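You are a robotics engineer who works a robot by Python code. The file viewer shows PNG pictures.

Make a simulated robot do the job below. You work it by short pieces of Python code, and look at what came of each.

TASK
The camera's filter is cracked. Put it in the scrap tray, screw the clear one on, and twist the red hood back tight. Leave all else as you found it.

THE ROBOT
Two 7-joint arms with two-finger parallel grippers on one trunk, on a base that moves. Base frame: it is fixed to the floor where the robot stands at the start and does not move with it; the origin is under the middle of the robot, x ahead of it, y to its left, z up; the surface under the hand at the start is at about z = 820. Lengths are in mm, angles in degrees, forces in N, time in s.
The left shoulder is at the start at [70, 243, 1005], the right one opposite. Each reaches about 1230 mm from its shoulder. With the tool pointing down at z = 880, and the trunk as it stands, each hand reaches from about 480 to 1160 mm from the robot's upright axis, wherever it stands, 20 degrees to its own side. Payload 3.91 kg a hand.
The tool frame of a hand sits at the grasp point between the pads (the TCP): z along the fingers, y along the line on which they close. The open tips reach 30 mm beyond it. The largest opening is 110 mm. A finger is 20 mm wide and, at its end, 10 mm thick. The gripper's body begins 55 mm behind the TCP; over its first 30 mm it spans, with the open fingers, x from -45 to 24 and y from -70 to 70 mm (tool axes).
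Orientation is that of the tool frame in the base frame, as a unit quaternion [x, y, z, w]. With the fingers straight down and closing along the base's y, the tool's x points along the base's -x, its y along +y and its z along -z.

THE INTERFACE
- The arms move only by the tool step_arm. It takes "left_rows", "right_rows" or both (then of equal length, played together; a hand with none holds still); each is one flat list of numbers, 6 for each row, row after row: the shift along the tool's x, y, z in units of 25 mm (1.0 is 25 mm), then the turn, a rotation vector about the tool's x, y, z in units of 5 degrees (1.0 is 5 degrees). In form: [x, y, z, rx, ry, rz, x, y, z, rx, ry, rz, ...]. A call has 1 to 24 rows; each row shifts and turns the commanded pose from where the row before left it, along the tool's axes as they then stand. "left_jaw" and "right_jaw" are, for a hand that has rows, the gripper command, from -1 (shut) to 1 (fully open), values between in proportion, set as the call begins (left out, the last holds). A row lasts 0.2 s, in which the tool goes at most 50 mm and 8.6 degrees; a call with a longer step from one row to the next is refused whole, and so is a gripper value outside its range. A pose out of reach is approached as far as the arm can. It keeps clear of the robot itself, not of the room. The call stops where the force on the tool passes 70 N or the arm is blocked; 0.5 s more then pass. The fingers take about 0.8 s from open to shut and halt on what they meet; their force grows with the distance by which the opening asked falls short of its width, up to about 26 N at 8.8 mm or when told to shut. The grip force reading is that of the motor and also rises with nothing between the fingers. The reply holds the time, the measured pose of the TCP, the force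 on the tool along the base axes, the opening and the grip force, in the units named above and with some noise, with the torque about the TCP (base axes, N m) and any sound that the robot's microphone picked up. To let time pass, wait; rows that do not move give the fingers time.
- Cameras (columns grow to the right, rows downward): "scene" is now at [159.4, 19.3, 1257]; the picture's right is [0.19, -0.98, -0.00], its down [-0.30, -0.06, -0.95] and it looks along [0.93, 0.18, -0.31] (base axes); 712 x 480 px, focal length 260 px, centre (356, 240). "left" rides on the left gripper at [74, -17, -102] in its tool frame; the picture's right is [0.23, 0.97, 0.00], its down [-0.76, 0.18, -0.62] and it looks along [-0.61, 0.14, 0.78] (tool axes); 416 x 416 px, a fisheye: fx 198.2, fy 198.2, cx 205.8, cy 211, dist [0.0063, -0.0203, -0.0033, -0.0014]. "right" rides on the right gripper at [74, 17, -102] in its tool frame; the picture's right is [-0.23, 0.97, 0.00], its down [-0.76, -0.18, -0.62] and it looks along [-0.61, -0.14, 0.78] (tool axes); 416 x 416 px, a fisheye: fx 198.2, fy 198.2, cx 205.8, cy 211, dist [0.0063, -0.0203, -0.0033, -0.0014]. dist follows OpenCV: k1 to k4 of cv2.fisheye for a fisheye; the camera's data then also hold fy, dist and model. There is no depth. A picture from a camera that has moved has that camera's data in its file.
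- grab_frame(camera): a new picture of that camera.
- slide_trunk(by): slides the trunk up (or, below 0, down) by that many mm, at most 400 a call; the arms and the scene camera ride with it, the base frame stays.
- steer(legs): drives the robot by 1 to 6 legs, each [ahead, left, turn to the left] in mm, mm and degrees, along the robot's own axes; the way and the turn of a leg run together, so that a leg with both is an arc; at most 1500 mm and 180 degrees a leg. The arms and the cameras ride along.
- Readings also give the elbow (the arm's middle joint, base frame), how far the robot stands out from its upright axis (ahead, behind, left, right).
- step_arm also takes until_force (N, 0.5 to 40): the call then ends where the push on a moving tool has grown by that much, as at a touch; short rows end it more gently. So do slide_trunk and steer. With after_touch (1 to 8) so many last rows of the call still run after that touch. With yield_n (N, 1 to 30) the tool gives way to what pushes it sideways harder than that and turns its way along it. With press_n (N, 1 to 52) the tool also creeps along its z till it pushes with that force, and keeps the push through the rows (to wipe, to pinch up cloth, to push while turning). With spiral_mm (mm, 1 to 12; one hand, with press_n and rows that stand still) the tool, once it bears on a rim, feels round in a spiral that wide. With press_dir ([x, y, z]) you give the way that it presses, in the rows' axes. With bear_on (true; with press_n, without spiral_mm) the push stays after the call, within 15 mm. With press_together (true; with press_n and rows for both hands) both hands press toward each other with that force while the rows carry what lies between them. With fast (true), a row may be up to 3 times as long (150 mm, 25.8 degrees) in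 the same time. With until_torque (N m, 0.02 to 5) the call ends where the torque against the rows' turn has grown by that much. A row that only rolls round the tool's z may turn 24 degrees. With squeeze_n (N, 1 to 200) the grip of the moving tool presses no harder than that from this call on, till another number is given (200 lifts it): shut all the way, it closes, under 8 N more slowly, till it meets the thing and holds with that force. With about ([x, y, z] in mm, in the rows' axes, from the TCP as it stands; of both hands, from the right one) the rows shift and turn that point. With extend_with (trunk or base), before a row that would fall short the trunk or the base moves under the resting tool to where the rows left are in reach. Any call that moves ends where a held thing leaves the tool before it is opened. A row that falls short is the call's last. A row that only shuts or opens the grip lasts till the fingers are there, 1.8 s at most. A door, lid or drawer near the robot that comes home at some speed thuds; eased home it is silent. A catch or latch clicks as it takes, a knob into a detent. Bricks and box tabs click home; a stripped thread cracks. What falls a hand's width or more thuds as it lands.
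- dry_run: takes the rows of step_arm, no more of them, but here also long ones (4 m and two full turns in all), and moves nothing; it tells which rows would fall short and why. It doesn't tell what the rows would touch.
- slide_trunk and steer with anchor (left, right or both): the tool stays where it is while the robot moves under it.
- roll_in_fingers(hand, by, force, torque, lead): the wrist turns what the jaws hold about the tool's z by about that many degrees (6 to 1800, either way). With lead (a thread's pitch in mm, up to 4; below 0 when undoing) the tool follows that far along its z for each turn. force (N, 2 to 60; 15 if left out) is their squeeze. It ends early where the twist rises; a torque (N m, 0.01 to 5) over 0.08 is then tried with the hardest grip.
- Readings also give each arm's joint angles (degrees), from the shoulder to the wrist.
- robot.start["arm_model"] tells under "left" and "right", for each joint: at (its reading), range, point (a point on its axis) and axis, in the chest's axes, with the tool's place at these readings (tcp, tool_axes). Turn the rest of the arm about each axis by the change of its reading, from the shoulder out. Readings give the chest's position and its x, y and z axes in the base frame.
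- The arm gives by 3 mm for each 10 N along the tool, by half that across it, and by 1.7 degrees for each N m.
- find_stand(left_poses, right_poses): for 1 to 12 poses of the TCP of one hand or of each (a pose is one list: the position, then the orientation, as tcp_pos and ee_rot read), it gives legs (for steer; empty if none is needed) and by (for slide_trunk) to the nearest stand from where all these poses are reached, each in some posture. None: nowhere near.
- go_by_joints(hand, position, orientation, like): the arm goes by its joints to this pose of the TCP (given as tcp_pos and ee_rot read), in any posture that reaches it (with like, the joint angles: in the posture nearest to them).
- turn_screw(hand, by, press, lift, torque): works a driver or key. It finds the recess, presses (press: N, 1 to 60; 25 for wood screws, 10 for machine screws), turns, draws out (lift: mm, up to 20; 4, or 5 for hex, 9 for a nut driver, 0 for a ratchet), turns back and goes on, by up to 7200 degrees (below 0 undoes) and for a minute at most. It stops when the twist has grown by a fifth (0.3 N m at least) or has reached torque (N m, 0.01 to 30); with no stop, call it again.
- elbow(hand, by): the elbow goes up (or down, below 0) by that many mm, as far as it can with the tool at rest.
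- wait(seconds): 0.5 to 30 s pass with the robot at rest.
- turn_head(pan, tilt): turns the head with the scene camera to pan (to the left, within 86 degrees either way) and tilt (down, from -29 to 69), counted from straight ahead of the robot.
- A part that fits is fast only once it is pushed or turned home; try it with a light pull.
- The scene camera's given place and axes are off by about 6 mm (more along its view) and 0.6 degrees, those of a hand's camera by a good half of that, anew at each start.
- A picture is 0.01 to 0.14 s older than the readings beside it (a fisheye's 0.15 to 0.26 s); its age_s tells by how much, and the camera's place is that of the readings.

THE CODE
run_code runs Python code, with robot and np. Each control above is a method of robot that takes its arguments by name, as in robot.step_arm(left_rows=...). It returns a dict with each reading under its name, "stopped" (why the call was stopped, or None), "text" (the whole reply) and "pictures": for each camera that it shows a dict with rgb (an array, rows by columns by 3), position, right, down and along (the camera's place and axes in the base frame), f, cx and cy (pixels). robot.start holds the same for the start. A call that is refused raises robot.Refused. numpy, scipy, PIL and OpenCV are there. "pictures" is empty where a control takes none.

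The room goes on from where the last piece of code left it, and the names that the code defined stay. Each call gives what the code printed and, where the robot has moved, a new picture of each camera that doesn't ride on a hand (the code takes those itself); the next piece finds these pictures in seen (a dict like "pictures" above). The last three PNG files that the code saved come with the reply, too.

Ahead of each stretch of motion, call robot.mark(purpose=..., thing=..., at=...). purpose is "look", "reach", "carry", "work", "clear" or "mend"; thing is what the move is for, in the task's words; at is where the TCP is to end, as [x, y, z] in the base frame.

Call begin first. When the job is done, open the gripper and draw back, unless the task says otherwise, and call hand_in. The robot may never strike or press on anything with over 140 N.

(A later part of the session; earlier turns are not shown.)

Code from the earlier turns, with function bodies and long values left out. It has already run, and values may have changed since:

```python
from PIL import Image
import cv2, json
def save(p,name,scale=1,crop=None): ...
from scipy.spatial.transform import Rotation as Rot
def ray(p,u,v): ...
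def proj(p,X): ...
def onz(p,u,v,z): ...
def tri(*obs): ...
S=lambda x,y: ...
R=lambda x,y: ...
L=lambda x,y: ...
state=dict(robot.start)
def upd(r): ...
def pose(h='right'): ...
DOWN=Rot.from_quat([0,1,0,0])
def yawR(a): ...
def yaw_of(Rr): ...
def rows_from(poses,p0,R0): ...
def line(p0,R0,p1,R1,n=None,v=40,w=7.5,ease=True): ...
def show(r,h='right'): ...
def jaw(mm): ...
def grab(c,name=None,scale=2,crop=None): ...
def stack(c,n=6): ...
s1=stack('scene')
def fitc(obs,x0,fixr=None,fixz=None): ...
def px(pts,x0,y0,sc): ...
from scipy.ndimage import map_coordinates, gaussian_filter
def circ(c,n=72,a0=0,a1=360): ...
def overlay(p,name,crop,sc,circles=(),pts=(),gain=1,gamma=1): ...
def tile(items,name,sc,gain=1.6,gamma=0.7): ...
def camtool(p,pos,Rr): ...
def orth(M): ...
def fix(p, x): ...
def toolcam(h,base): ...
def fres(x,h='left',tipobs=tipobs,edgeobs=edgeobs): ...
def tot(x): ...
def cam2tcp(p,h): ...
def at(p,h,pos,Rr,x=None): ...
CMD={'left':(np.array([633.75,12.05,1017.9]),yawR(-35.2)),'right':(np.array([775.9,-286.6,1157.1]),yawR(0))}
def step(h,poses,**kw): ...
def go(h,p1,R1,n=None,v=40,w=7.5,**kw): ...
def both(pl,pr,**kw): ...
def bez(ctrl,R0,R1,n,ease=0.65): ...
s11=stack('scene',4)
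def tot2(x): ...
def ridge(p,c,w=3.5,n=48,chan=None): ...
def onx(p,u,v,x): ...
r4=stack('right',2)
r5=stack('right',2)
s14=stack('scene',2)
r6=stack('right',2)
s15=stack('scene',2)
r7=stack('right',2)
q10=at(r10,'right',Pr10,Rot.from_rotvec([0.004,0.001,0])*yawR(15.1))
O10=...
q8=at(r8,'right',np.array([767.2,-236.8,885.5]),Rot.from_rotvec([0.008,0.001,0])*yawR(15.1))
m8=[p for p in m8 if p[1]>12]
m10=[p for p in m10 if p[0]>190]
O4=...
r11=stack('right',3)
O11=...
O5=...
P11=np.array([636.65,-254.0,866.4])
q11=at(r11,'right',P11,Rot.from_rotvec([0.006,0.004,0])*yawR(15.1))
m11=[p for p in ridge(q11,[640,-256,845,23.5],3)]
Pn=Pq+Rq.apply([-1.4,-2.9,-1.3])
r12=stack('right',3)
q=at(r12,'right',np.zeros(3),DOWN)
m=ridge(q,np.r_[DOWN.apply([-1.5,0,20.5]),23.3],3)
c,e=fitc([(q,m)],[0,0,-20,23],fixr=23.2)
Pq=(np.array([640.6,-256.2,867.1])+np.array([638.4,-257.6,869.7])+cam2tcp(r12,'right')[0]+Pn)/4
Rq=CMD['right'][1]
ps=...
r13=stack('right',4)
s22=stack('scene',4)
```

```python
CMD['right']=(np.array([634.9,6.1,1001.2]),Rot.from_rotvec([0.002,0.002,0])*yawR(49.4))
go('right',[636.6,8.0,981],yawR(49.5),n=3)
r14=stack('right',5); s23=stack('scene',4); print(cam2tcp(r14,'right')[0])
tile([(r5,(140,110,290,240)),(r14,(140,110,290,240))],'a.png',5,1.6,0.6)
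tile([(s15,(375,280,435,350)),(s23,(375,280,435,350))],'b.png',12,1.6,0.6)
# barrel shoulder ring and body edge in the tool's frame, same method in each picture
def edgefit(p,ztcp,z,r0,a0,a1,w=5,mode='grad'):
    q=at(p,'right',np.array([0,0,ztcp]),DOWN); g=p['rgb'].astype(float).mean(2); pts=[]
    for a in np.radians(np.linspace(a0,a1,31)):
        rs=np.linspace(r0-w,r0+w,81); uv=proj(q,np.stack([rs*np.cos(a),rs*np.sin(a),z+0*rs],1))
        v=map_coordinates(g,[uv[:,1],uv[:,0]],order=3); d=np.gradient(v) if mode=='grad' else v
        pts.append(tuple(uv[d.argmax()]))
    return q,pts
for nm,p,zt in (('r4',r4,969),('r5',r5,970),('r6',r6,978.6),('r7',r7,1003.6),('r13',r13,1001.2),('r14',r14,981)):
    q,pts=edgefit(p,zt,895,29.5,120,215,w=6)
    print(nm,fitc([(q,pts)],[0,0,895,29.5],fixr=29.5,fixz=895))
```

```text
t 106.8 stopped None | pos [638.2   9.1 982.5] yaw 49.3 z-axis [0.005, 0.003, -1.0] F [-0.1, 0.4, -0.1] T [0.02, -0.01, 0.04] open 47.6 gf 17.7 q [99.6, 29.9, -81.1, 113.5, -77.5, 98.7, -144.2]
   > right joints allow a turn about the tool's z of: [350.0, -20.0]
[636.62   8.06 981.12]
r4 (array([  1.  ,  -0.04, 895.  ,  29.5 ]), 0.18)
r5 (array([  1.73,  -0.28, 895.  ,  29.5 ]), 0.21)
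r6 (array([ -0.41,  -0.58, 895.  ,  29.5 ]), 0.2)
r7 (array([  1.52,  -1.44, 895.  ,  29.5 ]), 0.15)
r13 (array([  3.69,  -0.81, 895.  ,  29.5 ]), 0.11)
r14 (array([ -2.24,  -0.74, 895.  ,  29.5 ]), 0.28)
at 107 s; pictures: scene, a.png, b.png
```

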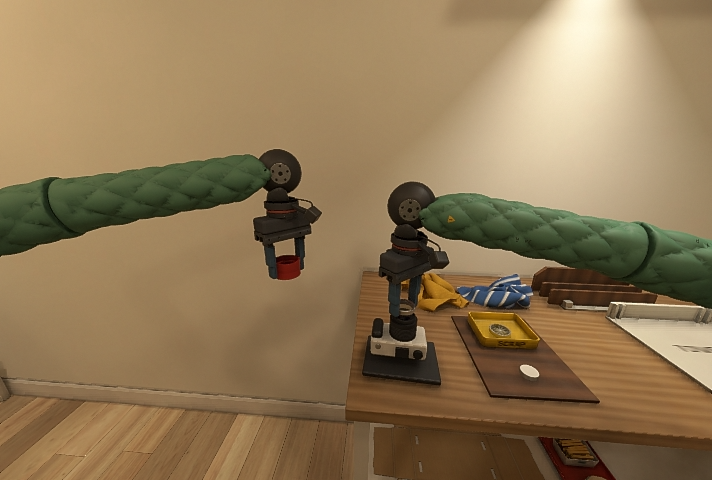

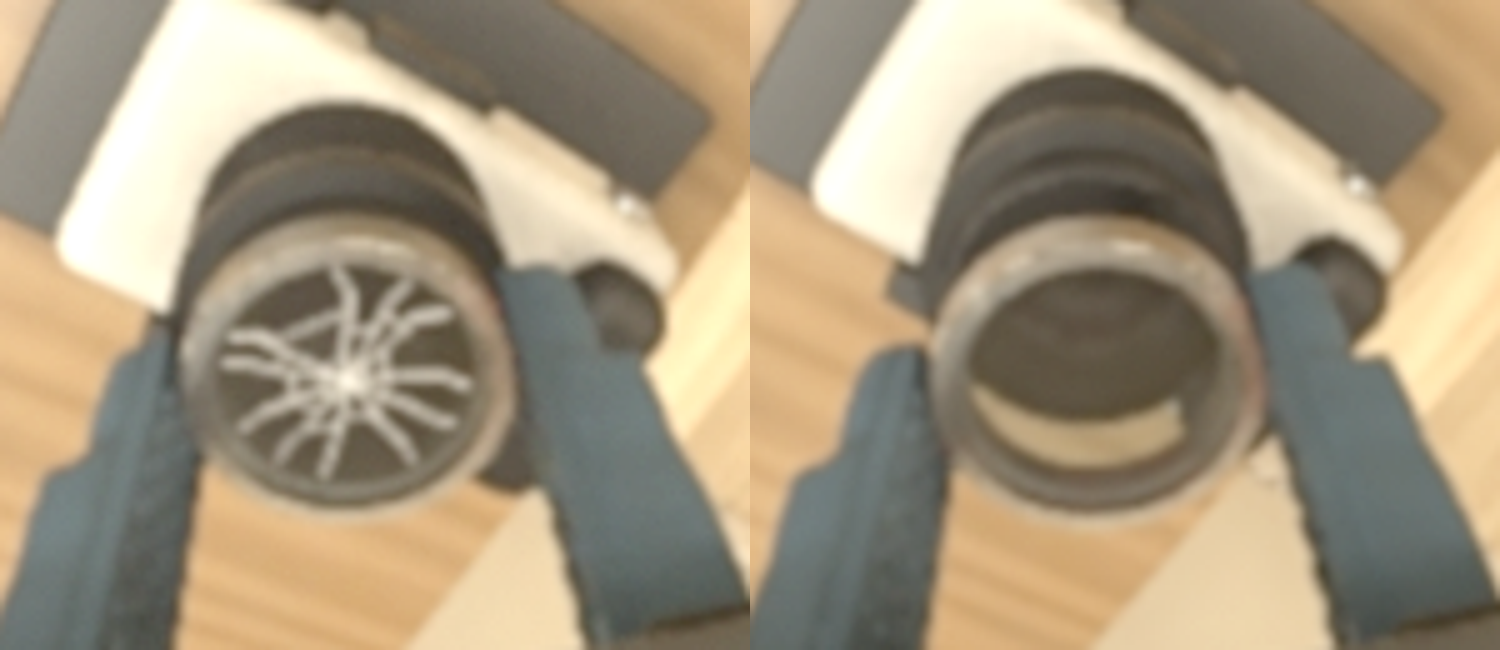

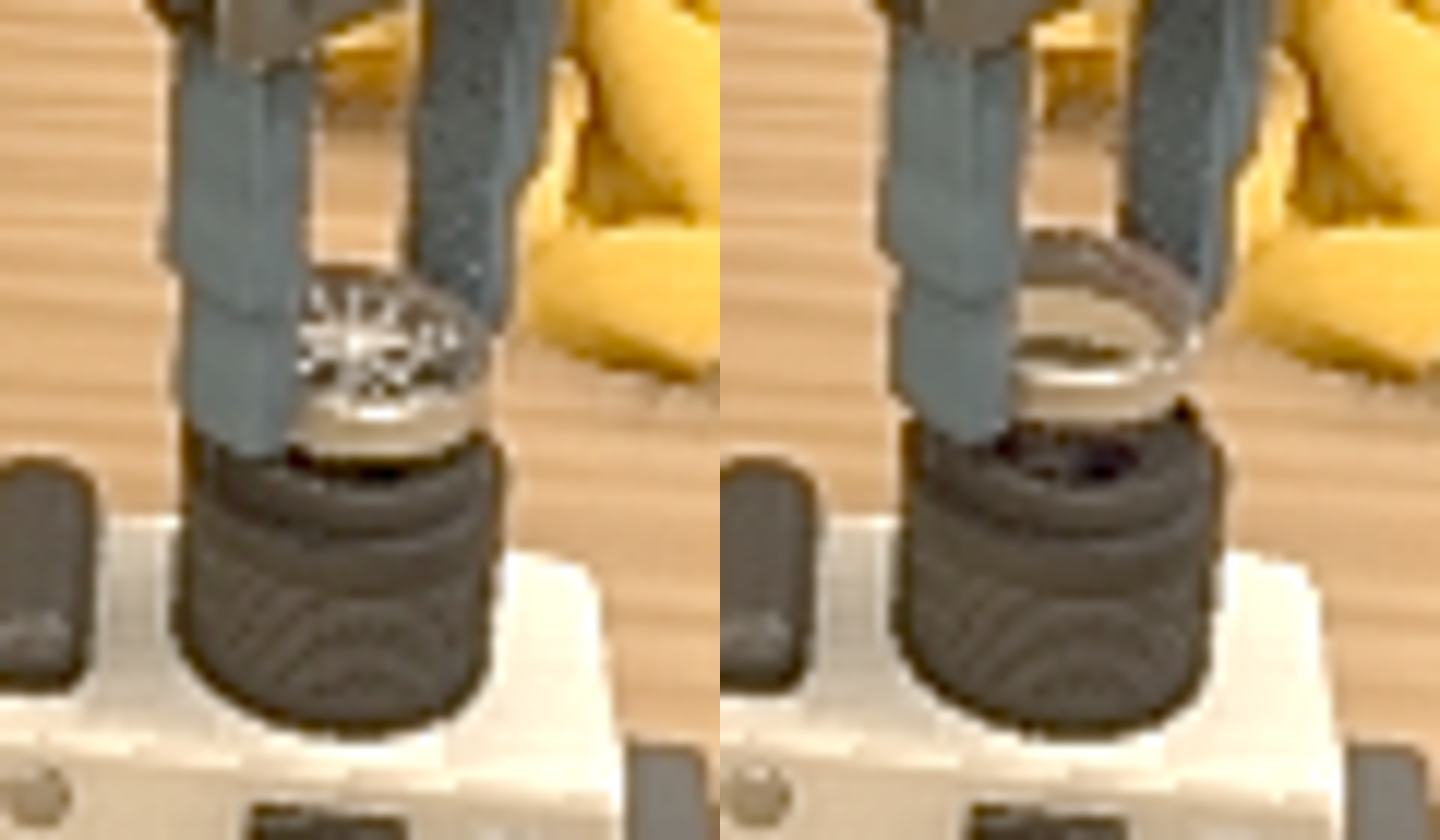

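```python
Pq,Rq=CMD['right']; Pn=Pq+Rq.apply([2.3,-0.5,0])
Rn=Rot.from_rotvec([-0.002,0.002,0])*Rq
r=step('right',[(Pn+[0,0,-1],Rn)]+[(Pn+[0,0,-dz],Rn) for dz in (2.5,4,5.5,7,8.5,10,11.5,13,14.5,16)],until_force=4)
r15=stack('right',5); s24=stack('scene',4); print(cam2tcp(r15,'right')[0])
zt=(state['right_tcp_pos'][2]+cam2tcp(r15,'right')[0][2])/2
q,pts=edgefit(r15,zt,895,29.5,120,215,w=6); print(fitc([(q,pts)],[0,0,895,29.5],fixr=29.5,fixz=895))
tile([(r5,(140,110,290,240)),(r15,(140,110,290,240))],'a.png',5,1.6,0.6)
tile([(s14,(375,280,435,350)),(s24,(375,280,435,350))],'b.png',12,1.6,0.6)
```

```text
t 109.4 stopped stopped in row 10 (right hand): the force on the tool changed by as much as was asked; the commanded pose now lies on the row's line, as far along as the tool got | pos [636.6   7.8 971. ] yaw 49.4 z-axis [0.004, -0.005, -1.0] F [-0.9, 0.7, 1.2] T [-0.02, 0.01, -0.02] open 47.6 gf 18.5 q [99.6, 30.0, -82.1, 113.9, -77.9, 98.3, -144.2]
   > right joints allow a turn about the tool's z of: [350.0, -20.0]
   > stopped in row 10 (right hand): the force on the tool changed by as much as was asked; the commanded pose now lies on the row's line, as far along as the tool got
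[636.04   7.61 969.23]
(array([  0.33,  -0.05, 895.  ,  29.5 ]), 0.24)
at 109 s; pictures: scene, a.png, b.png
```

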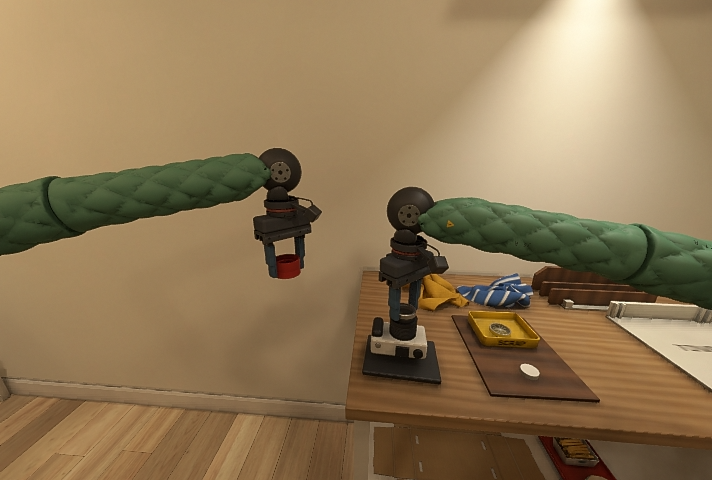

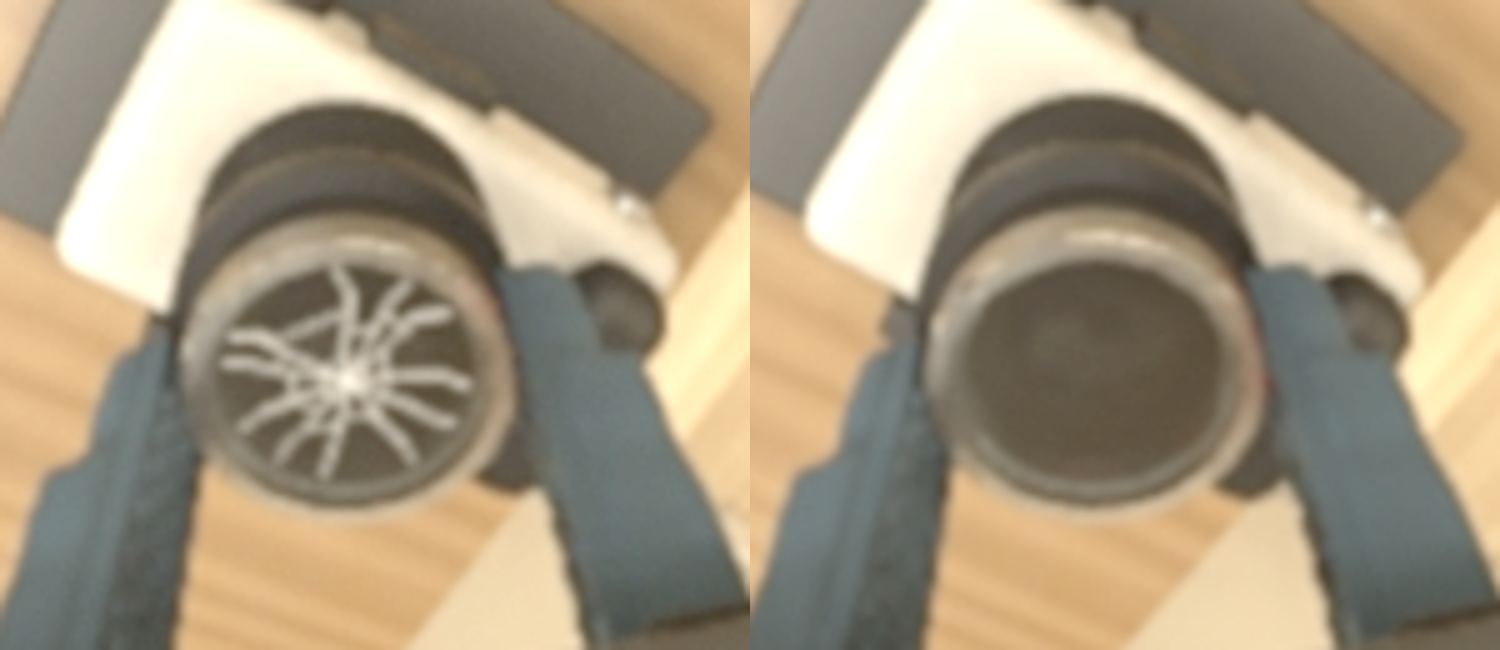

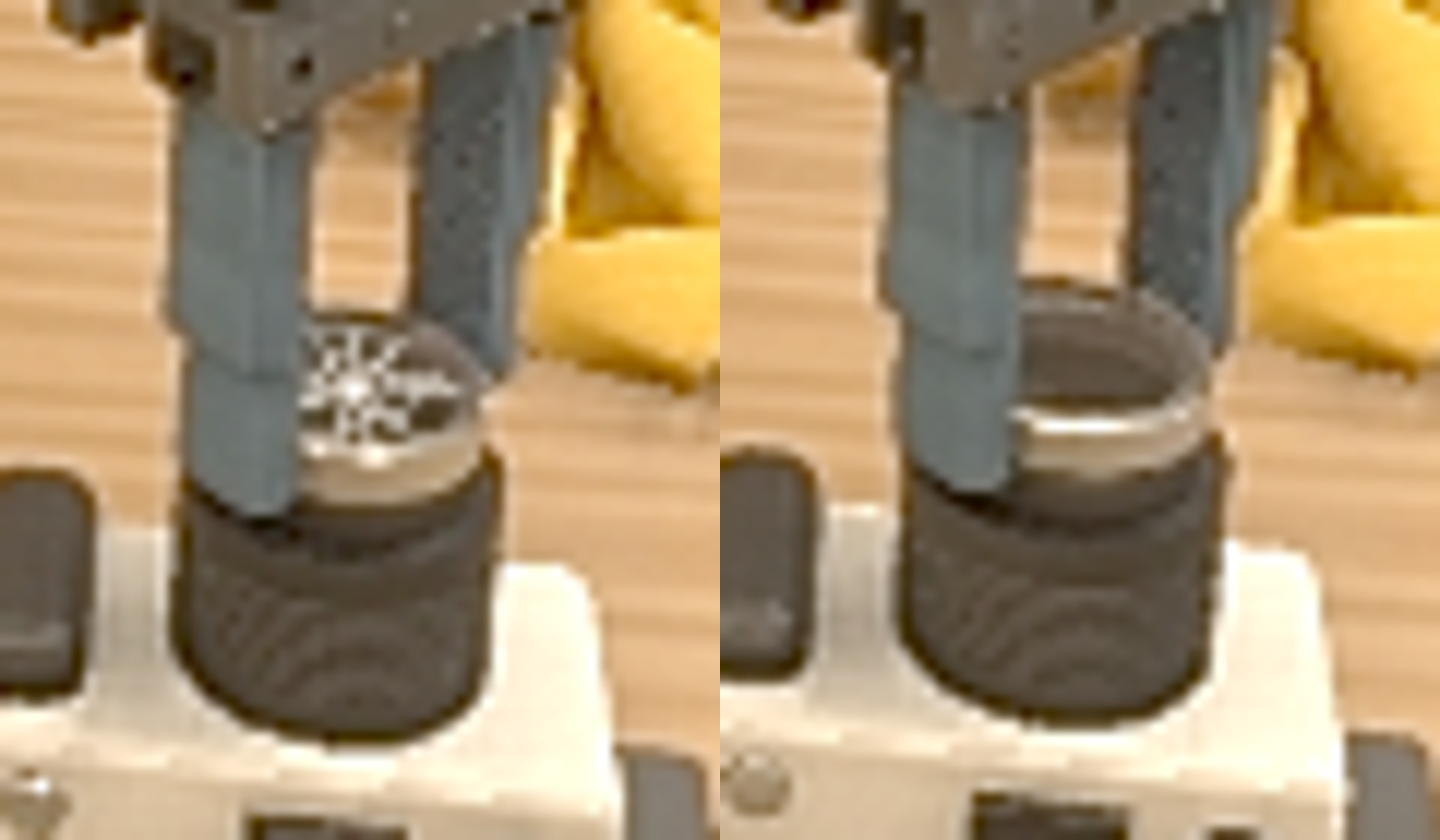

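```python
tile([(s23,(345,300,465,400)),(s24,(345,300,465,400))],'b.png',6,1.4,0.7)
tile([(r6,(60,40,360,280)),(r15,(60,40,360,280))],'a.png',3,1.4,0.7)
def platecorners(p):
    return p
def topview(p,z,x0=560,x1=720,y0=-90,y1=120,res=0.5):
    xs=np.arange(x1,x0,-res);ys=np.arange(y1,y0,-res);Y,X=np.meshgrid(ys,xs)
    uv=proj(p,np.stack([X.ravel(),Y.ravel(),z+0*X.ravel()],1)).astype(np.float32)
    return cv2.remap(p['rgb'],uv[:,0].reshape(X.shape),uv[:,1].reshape(X.shape),cv2.INTER_CUBIC)
Image.fromarray(np.hstack([topview(p,830,500,720,-170,130) for p in (s1,s23,s24)])).save('c.png')
```

```text
at 109 s; pictures: b.png, a.png, c.png
```

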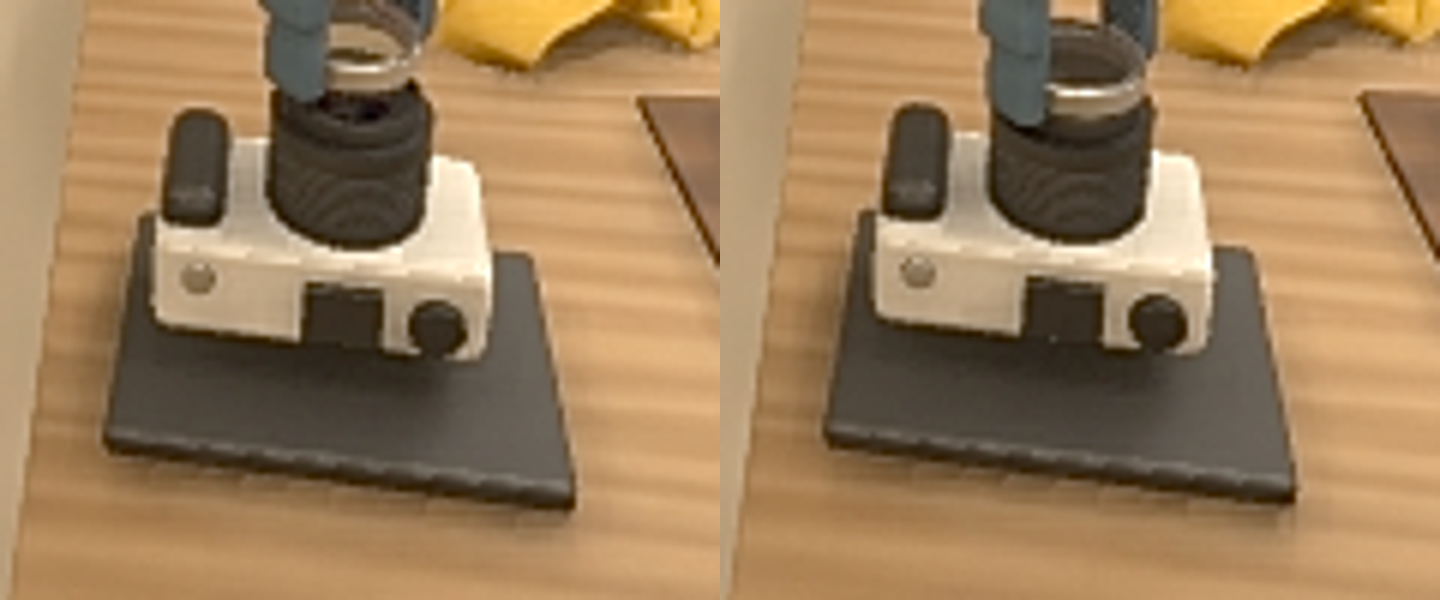

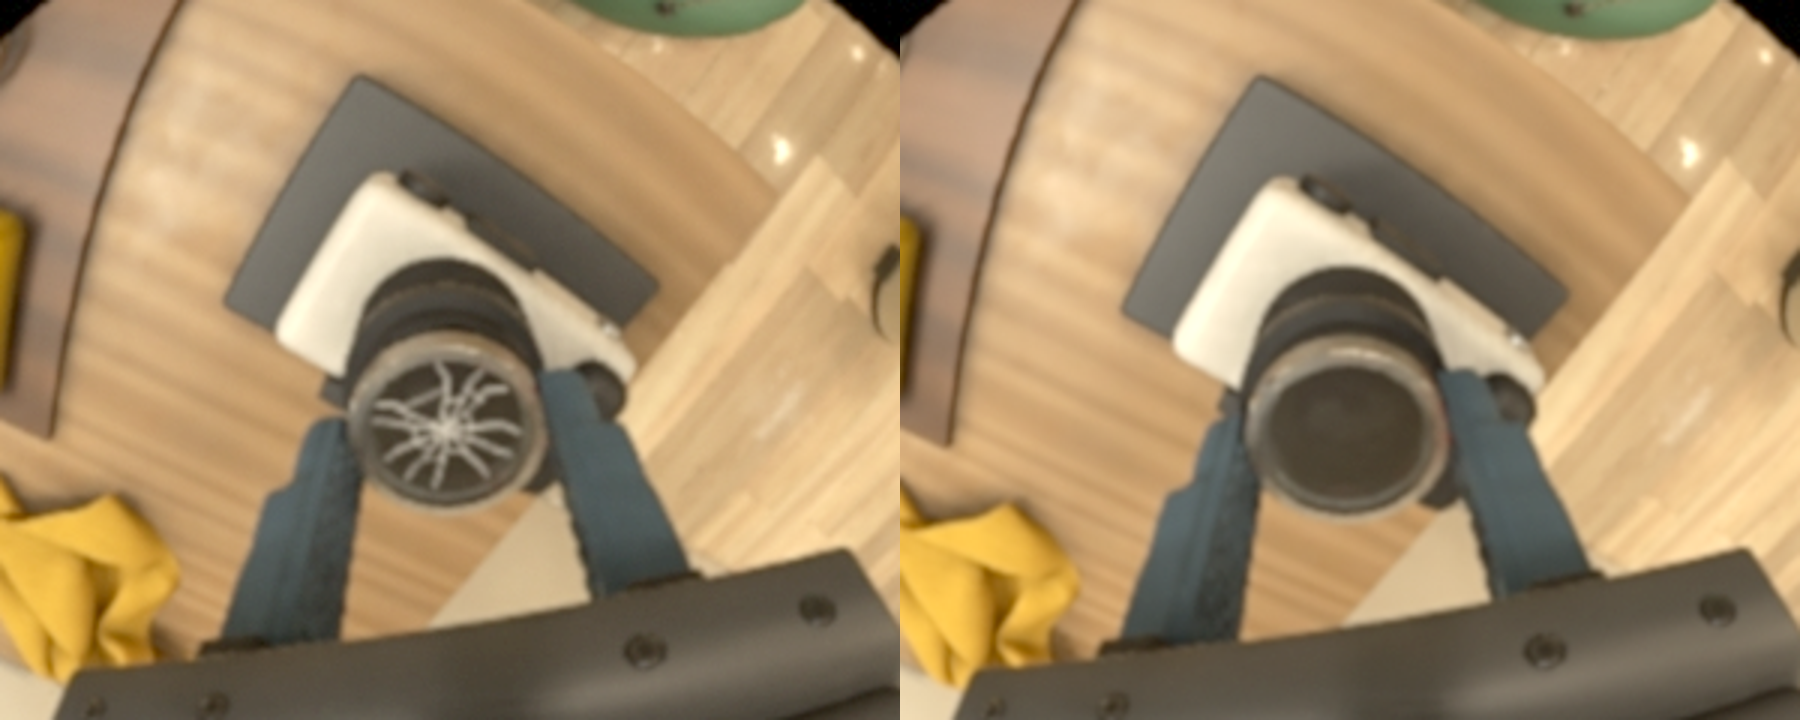

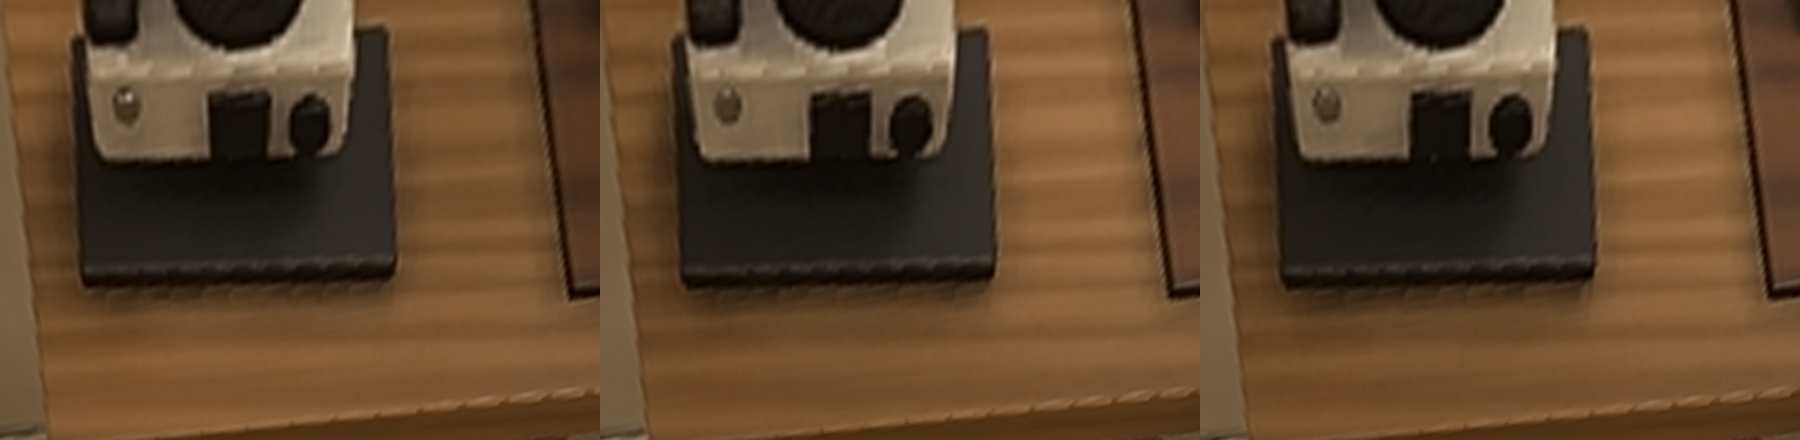

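```python
robot.mark(purpose='work',thing='clear filter',at=[636.4,7.7,969])
def rollrows(angs): 
    out=[]
    for a in angs: out+=[0,0,0,0,0,a/5]
    return out
r=robot.step_arm(right_rows=rollrows([4,8,12,16,18,18,18,18,18,18,14,10,6]),press_n=4,until_torque=0.3); upd(r); show(r)
r16=stack('right',3); s25=stack('scene',3); print(cam2tcp(r16,'right')[0])
tile([(r15,(140,110,290,240)),(r16,(140,110,290,240))],'a.png',5,1.4,0.7)
tile([(s24,(375,280,435,350)),(s25,(375,280,435,350))],'b.png',12,1.6,0.6)
```

```text
t 114.7 stopped None | pos [636.7   7.9 970.7] yaw -128.2 z-axis [0.002, -0.008, -1.0] F [-0.1, -3.3, 3.4] T [0.03, 0.18, 0.21] open 47.7 gf 18.2 q [108.0, 30.3, -91.6, 113.7, -73.4, 90.9, 31.4]
   > right joints allow a turn about the tool's z of: [170.0, -200.0]
[636.66   7.84 969.14]
at 115 s; pictures: scene, a.png, b.png
```

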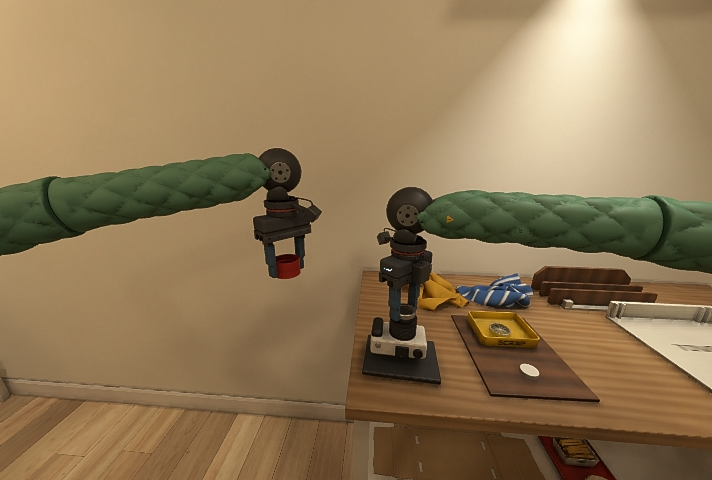

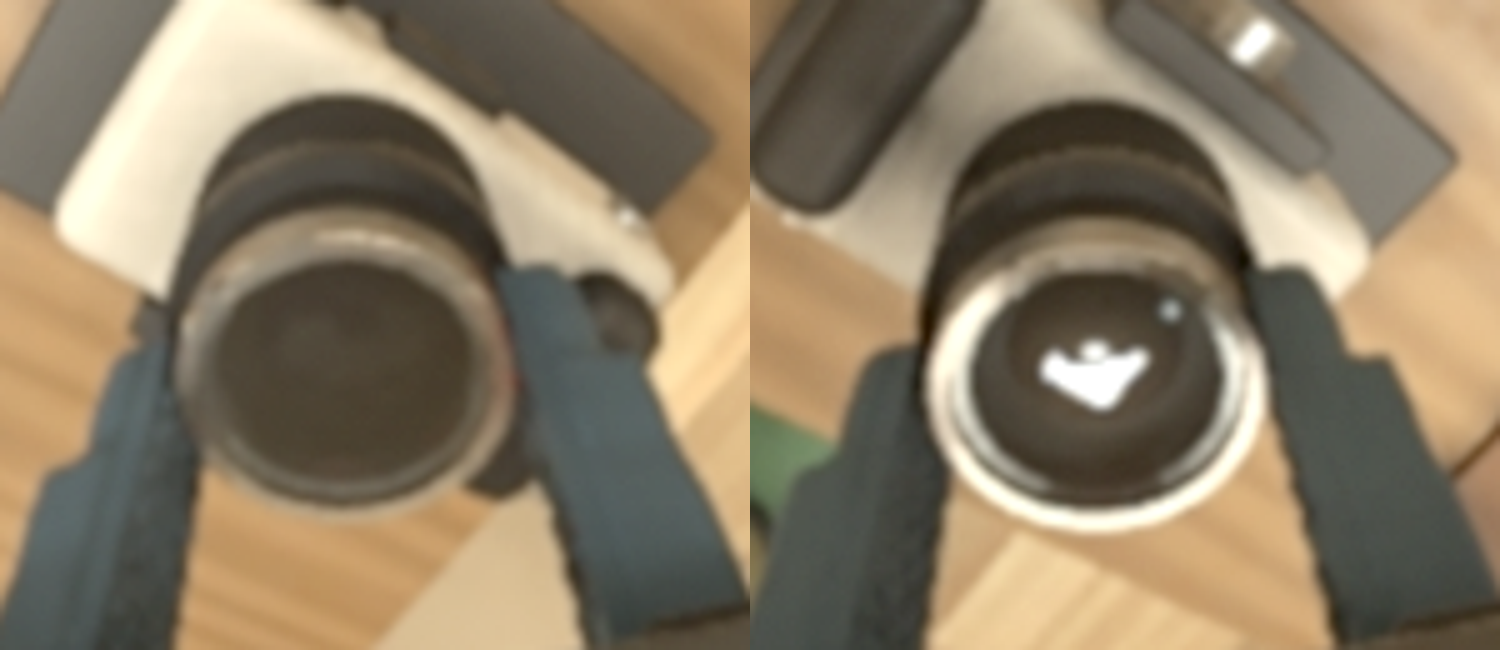

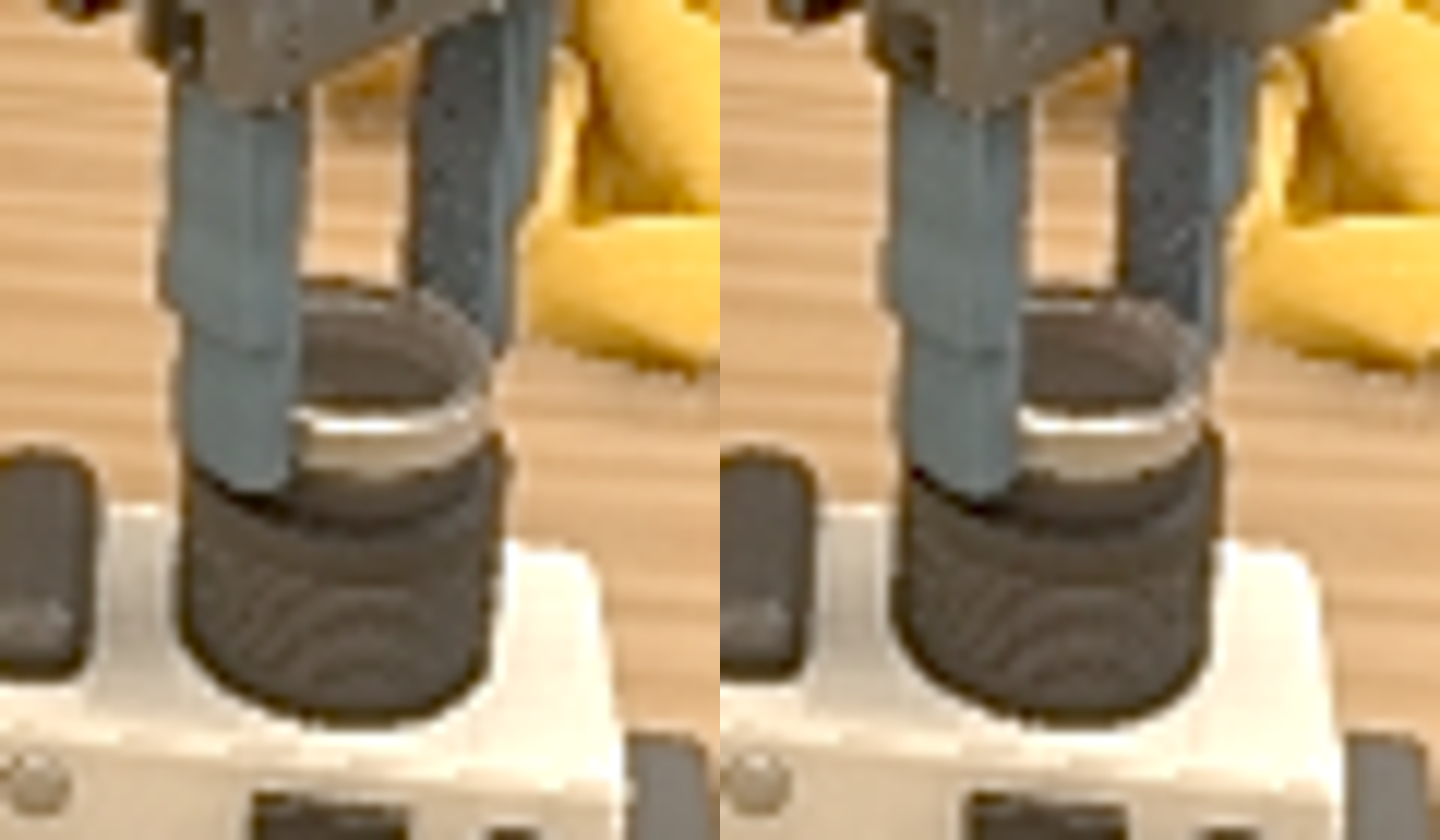

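```python
r=robot.step_arm(right_rows=[0,0,-0.05,0,0,0]*4,until_force=9); upd(r); show(r)
r17=stack('right',2)
tile([(r16,(140,110,290,240)),(r17,(140,110,290,240))],'a.png',5,1.4,0.7)
```

```text
t 116.2 stopped stopped in row 4 (right hand): the force on the tool changed by as much as was asked; the commanded pose now lies on the row's line, as far along as the tool got | pos [636.8   8.  970.7] yaw -128.3 z-axis [-0.004, -0.011, -1.0] F [-1.1, -4.3, 1.3] T [-0.07, 0.07, 0.02] open 47.6 gf 17.8 q [107.9, 30.2, -91.6, 113.6, -73.3, 91.1, 31.5]
   > right joints allow a turn about the tool's z of: [170.0, -200.0]
   > stopped in row 4 (right hand): the force on the tool changed by as much as was asked; the commanded pose now lies on the row's line, as far along as the tool got
at 116 s; pictures: scene, a.png
```

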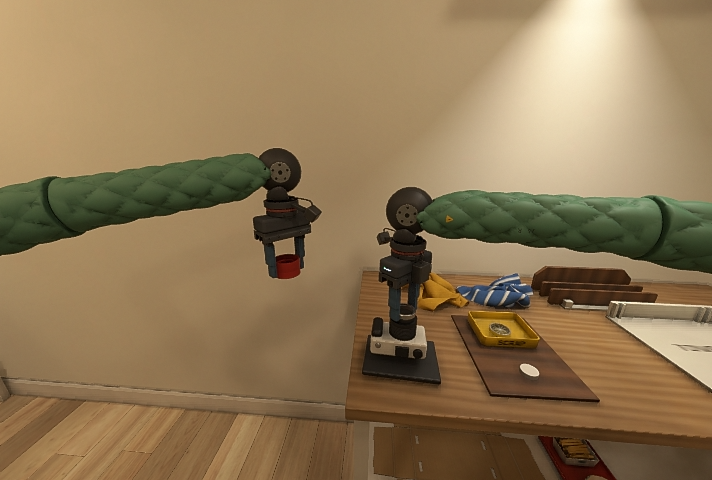

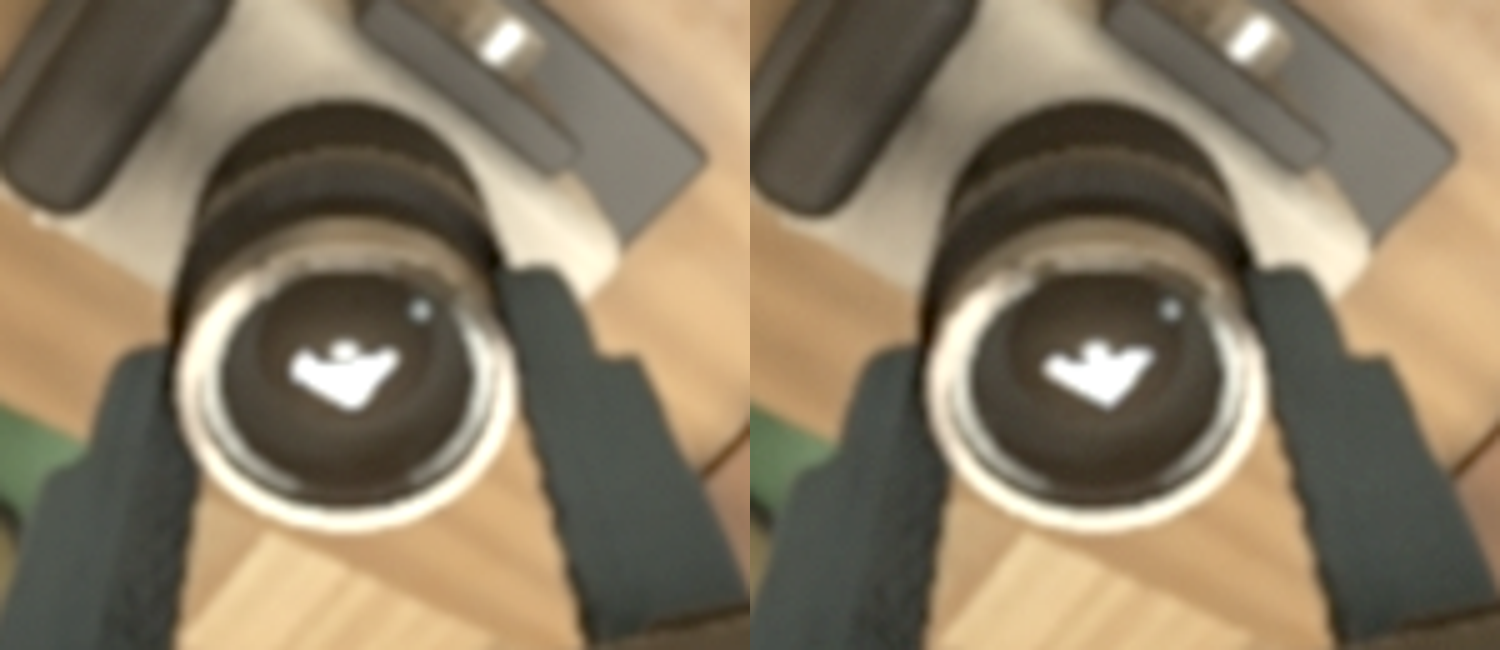

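```python
Pax=np.array([636.6,7.6,970.2])
CMD['right']=(np.array([636.7,8.3,970.2]),Rot.from_rotvec([-0.006,0.002,0])*yawR(-128.3))
Pq,Rq=CMD['right']
def swing_back(total):
    n=int(np.ceil(total/22))+1; w=np.ones(n); w[0]=w[-1]=0.5; return list(-w/w.sum()*total)
rows=rows_from([(Pq,Rq),(Pax+[0,0,1.8],yawR(-124))],Pq,Rq)+rollrows(swing_back(179))
r=robot.step_arm(right_rows=rows,right_jaw=jaw(58)); upd(r); show(r)
CMD['right']=(Pax+[0,0,1.8],yawR(55))
r18=stack('right',3); print(cam2tcp(r18,'right')[0])
q,pts=edgefit(r18,972,895,29.5,120,215,w=6); print(fitc([(q,pts)],[0,0,895,29.5],fixr=29.5,fixz=895))
tile([(r15,(140,110,290,240)),(r18,(140,110,290,240))],'a.png',5,1.4,0.7)
```

```text
t 119.3 stopped None | pos [635.4   8.6 971.7] yaw 55.2 z-axis [0.002, 0.001, -1.0] F [1.3, -0.3, -0.5] T [0.0, 0.01, 0.0] open 57.6 gf 0.0 q [95.8, 29.5, -77.8, 113.9, -79.7, 101.5, -149.1]
   > right joints allow a turn about the tool's z of: [360.0, -20.0]
[635.86   8.05 971.3 ]
(array([ -0.65,  -0.6 , 895.  ,  29.5 ]), 0.19)
at 119 s; pictures: scene, a.png
```

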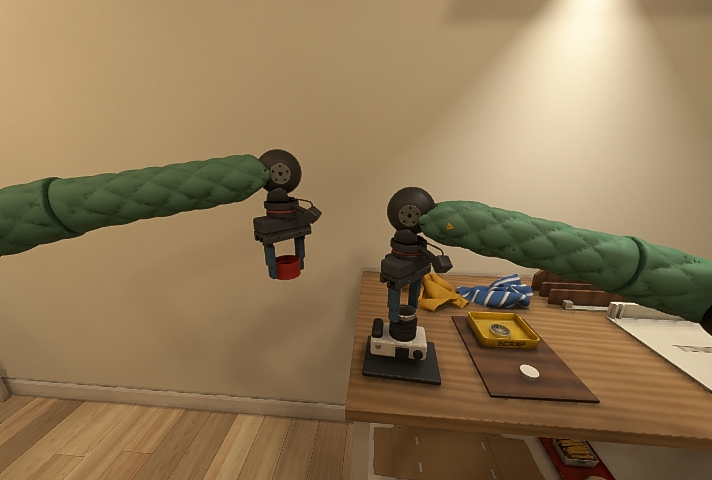

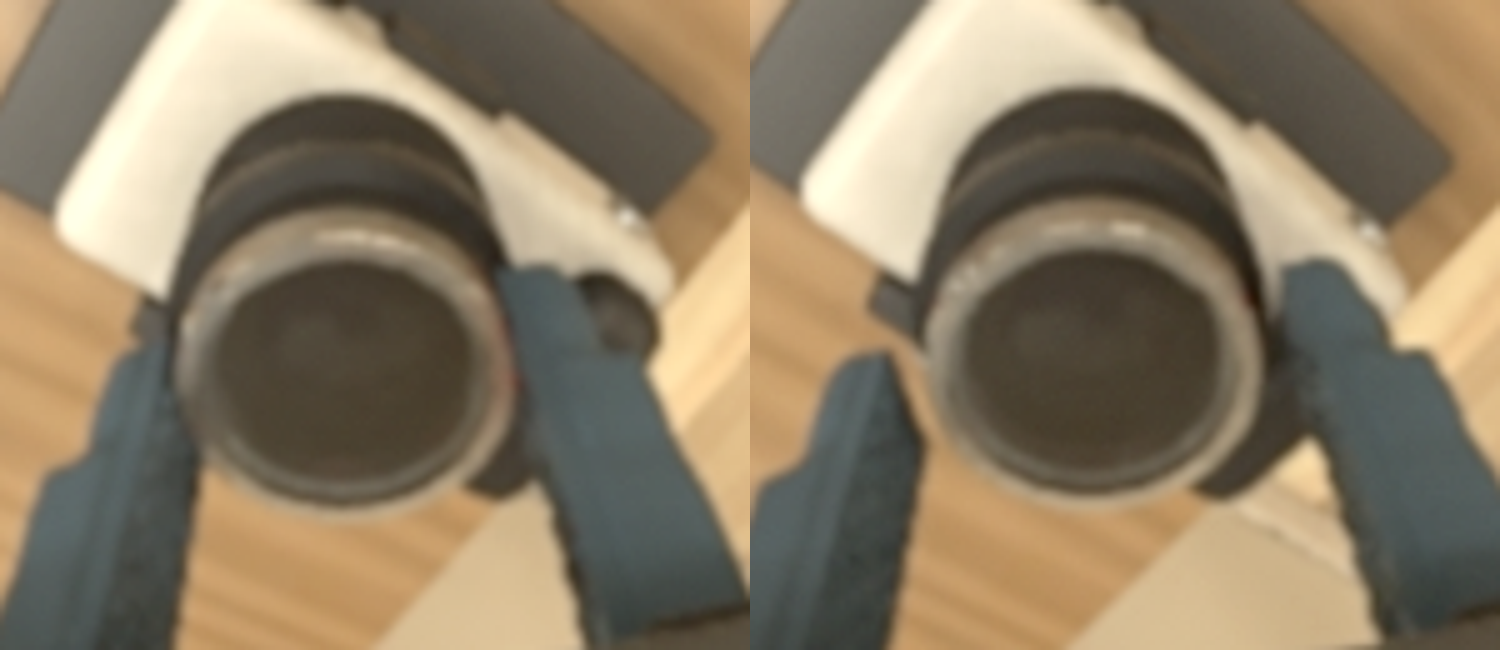

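```python
Pq,Rq=CMD['right']; Pn=Pq+Rq.apply([0.8,-0.4,0])
step('right',[(Pn,Rq)]*2,right_jaw=-1,squeeze_n=20)
r=robot.step_arm(right_rows=rollrows([6,14]+[20]*13+[12,8]),press_n=2,until_torque=0.3); upd(r); show(r)
r19=stack('right',3); s26=stack('scene',3); print(cam2tcp(r19,'right')[0])
tile([(r18,(140,110,290,240)),(r19,(140,110,290,240))],'a.png',5,1.4,0.7)
tile([(s25,(375,280,435,350)),(s26,(375,280,435,350))],'b.png',12,1.6,0.6)
```

```text
t 120.3 stopped None | pos [635.7   8.3 971.3] yaw 55.0 z-axis [0.003, 0.004, -1.0] F [4.1, 2.7, 0.2] T [0.05, -0.04, 0.03] open 47.6 gf 17.9 q [95.8, 29.6, -77.7, 114.0, -79.7, 101.3, -149.2]
   > right joints allow a turn about the tool's z of: [360.0, -20.0]
t 124.8 stopped None | pos [635.2   7.8 971.4] yaw 114.7 z-axis [0.003, 0.001, -1.0] F [-1.5, 1.2, 3.8] T [0.04, 0.07, -0.01] open 47.6 gf 18.0 q [110.0, 30.5, -94.1, 114.0, -72.4, 88.4, 148.1]
   > right joints allow a turn about the tool's z of: [60.0, -320.0]
[634.93   6.91 970.56]
at 125 s; pictures: scene, a.png, b.png
```

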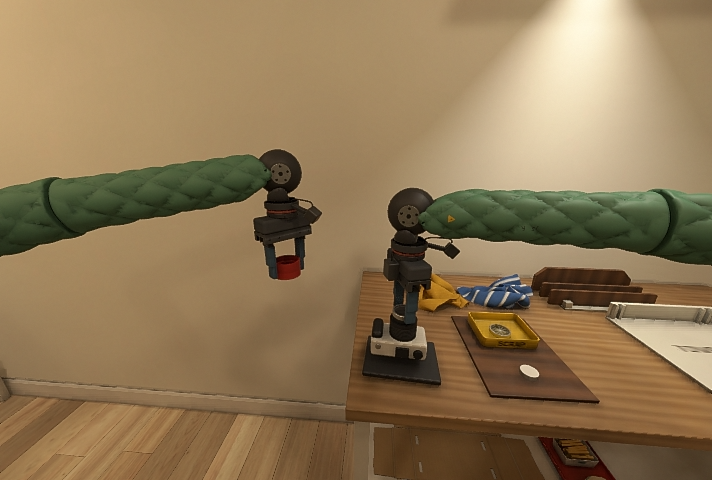

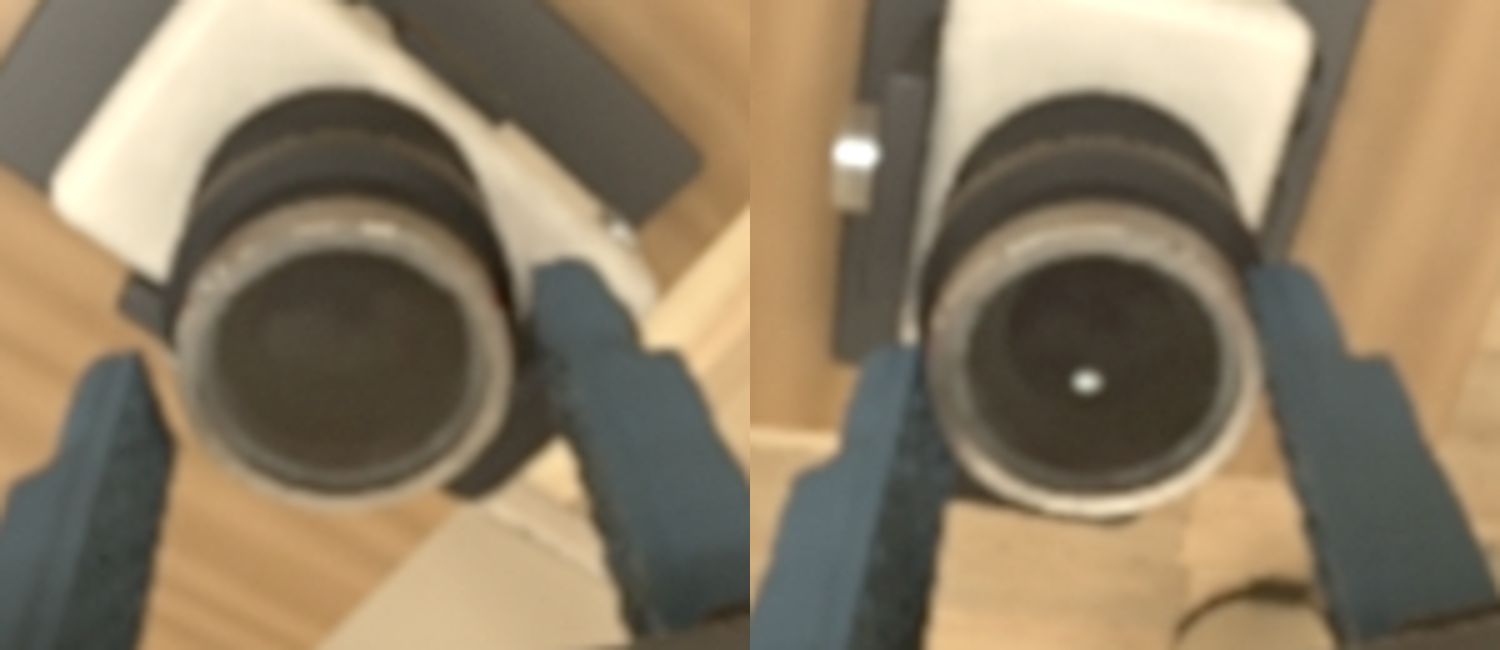

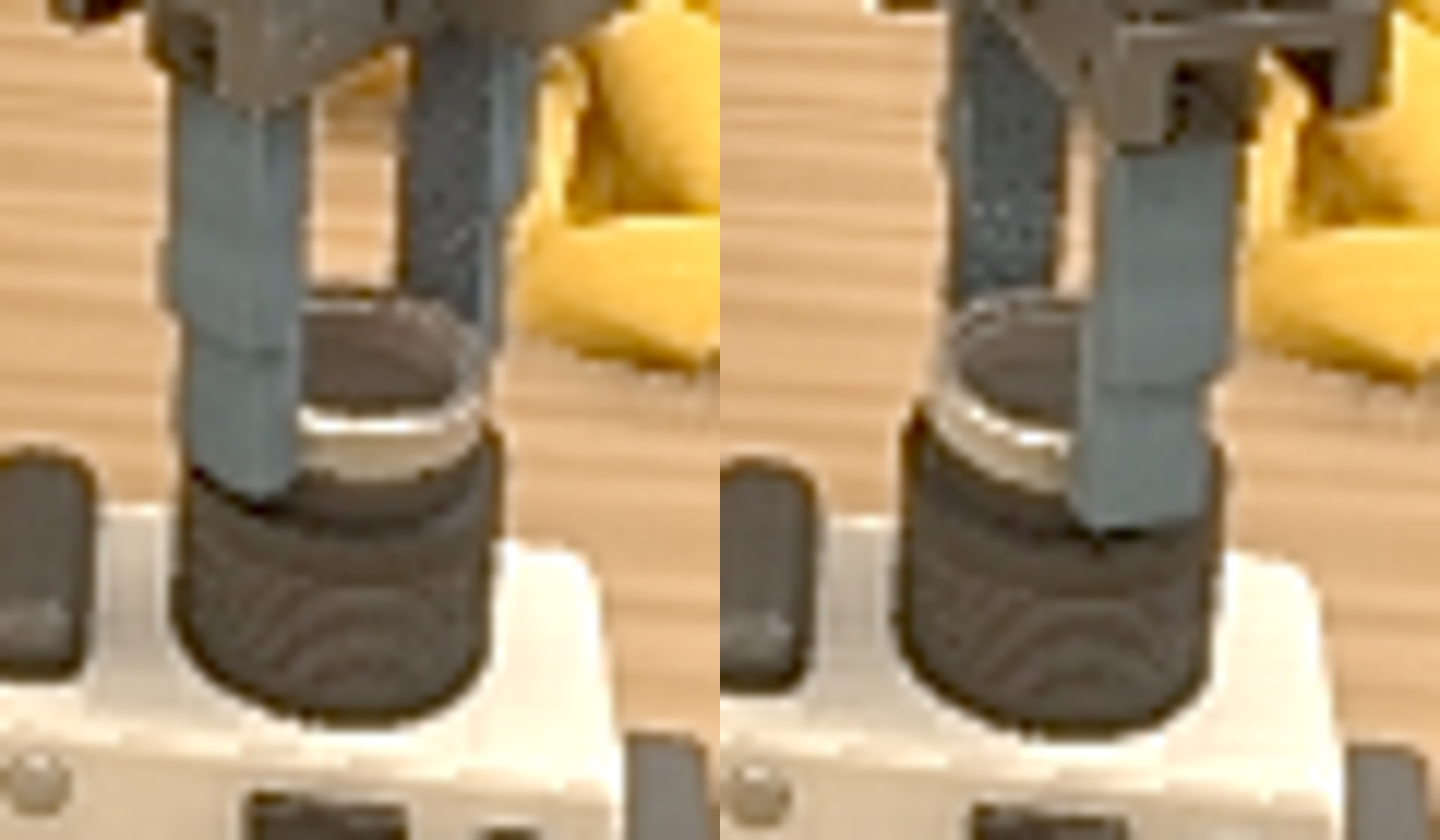

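```python
Pq=np.array([635.3,7.6,971.0]); Rq=yawR(114.7)
rows=rows_from([(Pq+[0,0,0.3],Rq),(Pq+[0.3,0.1,0.6],yawR(118.7))],Pq,Rq)+rollrows(swing_back(296))
r=robot.step_arm(right_rows=rows,right_jaw=jaw(58)); upd(r); show(r)
r20=stack('right',2); print(cam2tcp(r20,'right')[0])
q,pts=edgefit(r20,971.3,895,29.5,120,215,w=6); c,e=fitc([(q,pts)],[0,0,895,29.5],fixr=29.5,fixz=895); print(c,e)
dx=float(np.clip(-(c[0]-0.5),-1.5,1.5))*0.7; dy=float(np.clip(c[1]+0.1,-1.5,1.5))*0.7; print(dx,dy)
r=robot.step_arm(right_rows=[dx/25,dy/25,0,0,0,0]+[0]*6,right_jaw=-1,squeeze_n=13); upd(r); show(r)
r=robot.step_arm(right_rows=rollrows([6,14]+[18]*7+[12]*13+[8]),press_n=2,until_torque=0.15); upd(r); show(r)
r21=stack('right',3); s27=stack('scene',3); print(cam2tcp(r21,'right')[0])
tile([(r20,(140,110,290,240)),(r21,(140,110,290,240))],'a.png',5,1.4,0.7)
tile([(s11,(375,280,435,350)),(s27,(375,280,435,350))],'b.png',12,1.6,0.6)
```

```text
t 129.1 stopped None | pos [635.2   7.3 971.6] yaw 55.0 z-axis [-0.001, 0.002, -1.0] F [0.0, -0.8, -1.6] T [-0.02, -0.02, -0.02] open 57.7 gf 0.1 q [95.3, 29.6, -77.2, 114.0, -79.8, 101.7, -149.0]
   > right joints allow a turn about the tool's z of: [360.0, -20.0]
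[635.12   7.89 970.08]
[  0.72  -0.77 895.    29.5 ] 0.23
-0.1546670251786296 -0.46738460392362696
t 130.3 stopped None | pos [636.6   8.3 970.2] yaw 55.0 z-axis [0.001, 0.003, -1.0] F [-2.0, 1.4, 1.0] T [0.05, 0.0, 0.02] open 47.9 gf 11.3 q [95.2, 29.6, -77.2, 114.0, -80.1, 101.7, -149.0]
   > right joints allow a turn about the tool's z of: [360.0, -20.0]
t 135.0 stopped stopped in row 18 (right hand): the torque grew by the amount asked; the commanded pose is now the measured one | pos [636.    7.2 969.9] yaw 175.0 z-axis [-0.002, 0.002, -1.0] F [1.8, 1.7, 1.3] T [0.1, -0.07, -0.19] open 47.9 gf 12.5 q [105.2, 30.7, -88.8, 114.0, -74.8, 92.5, 88.9]
   > right joints allow a turn about the tool's z of: [120.0, -260.0]
   > stopped in row 18 (right hand): the torque grew by the amount asked; the commanded pose is now the measured one
[636.22   6.62 968.58]
at 135 s; pictures: scene, a.png, b.png
```

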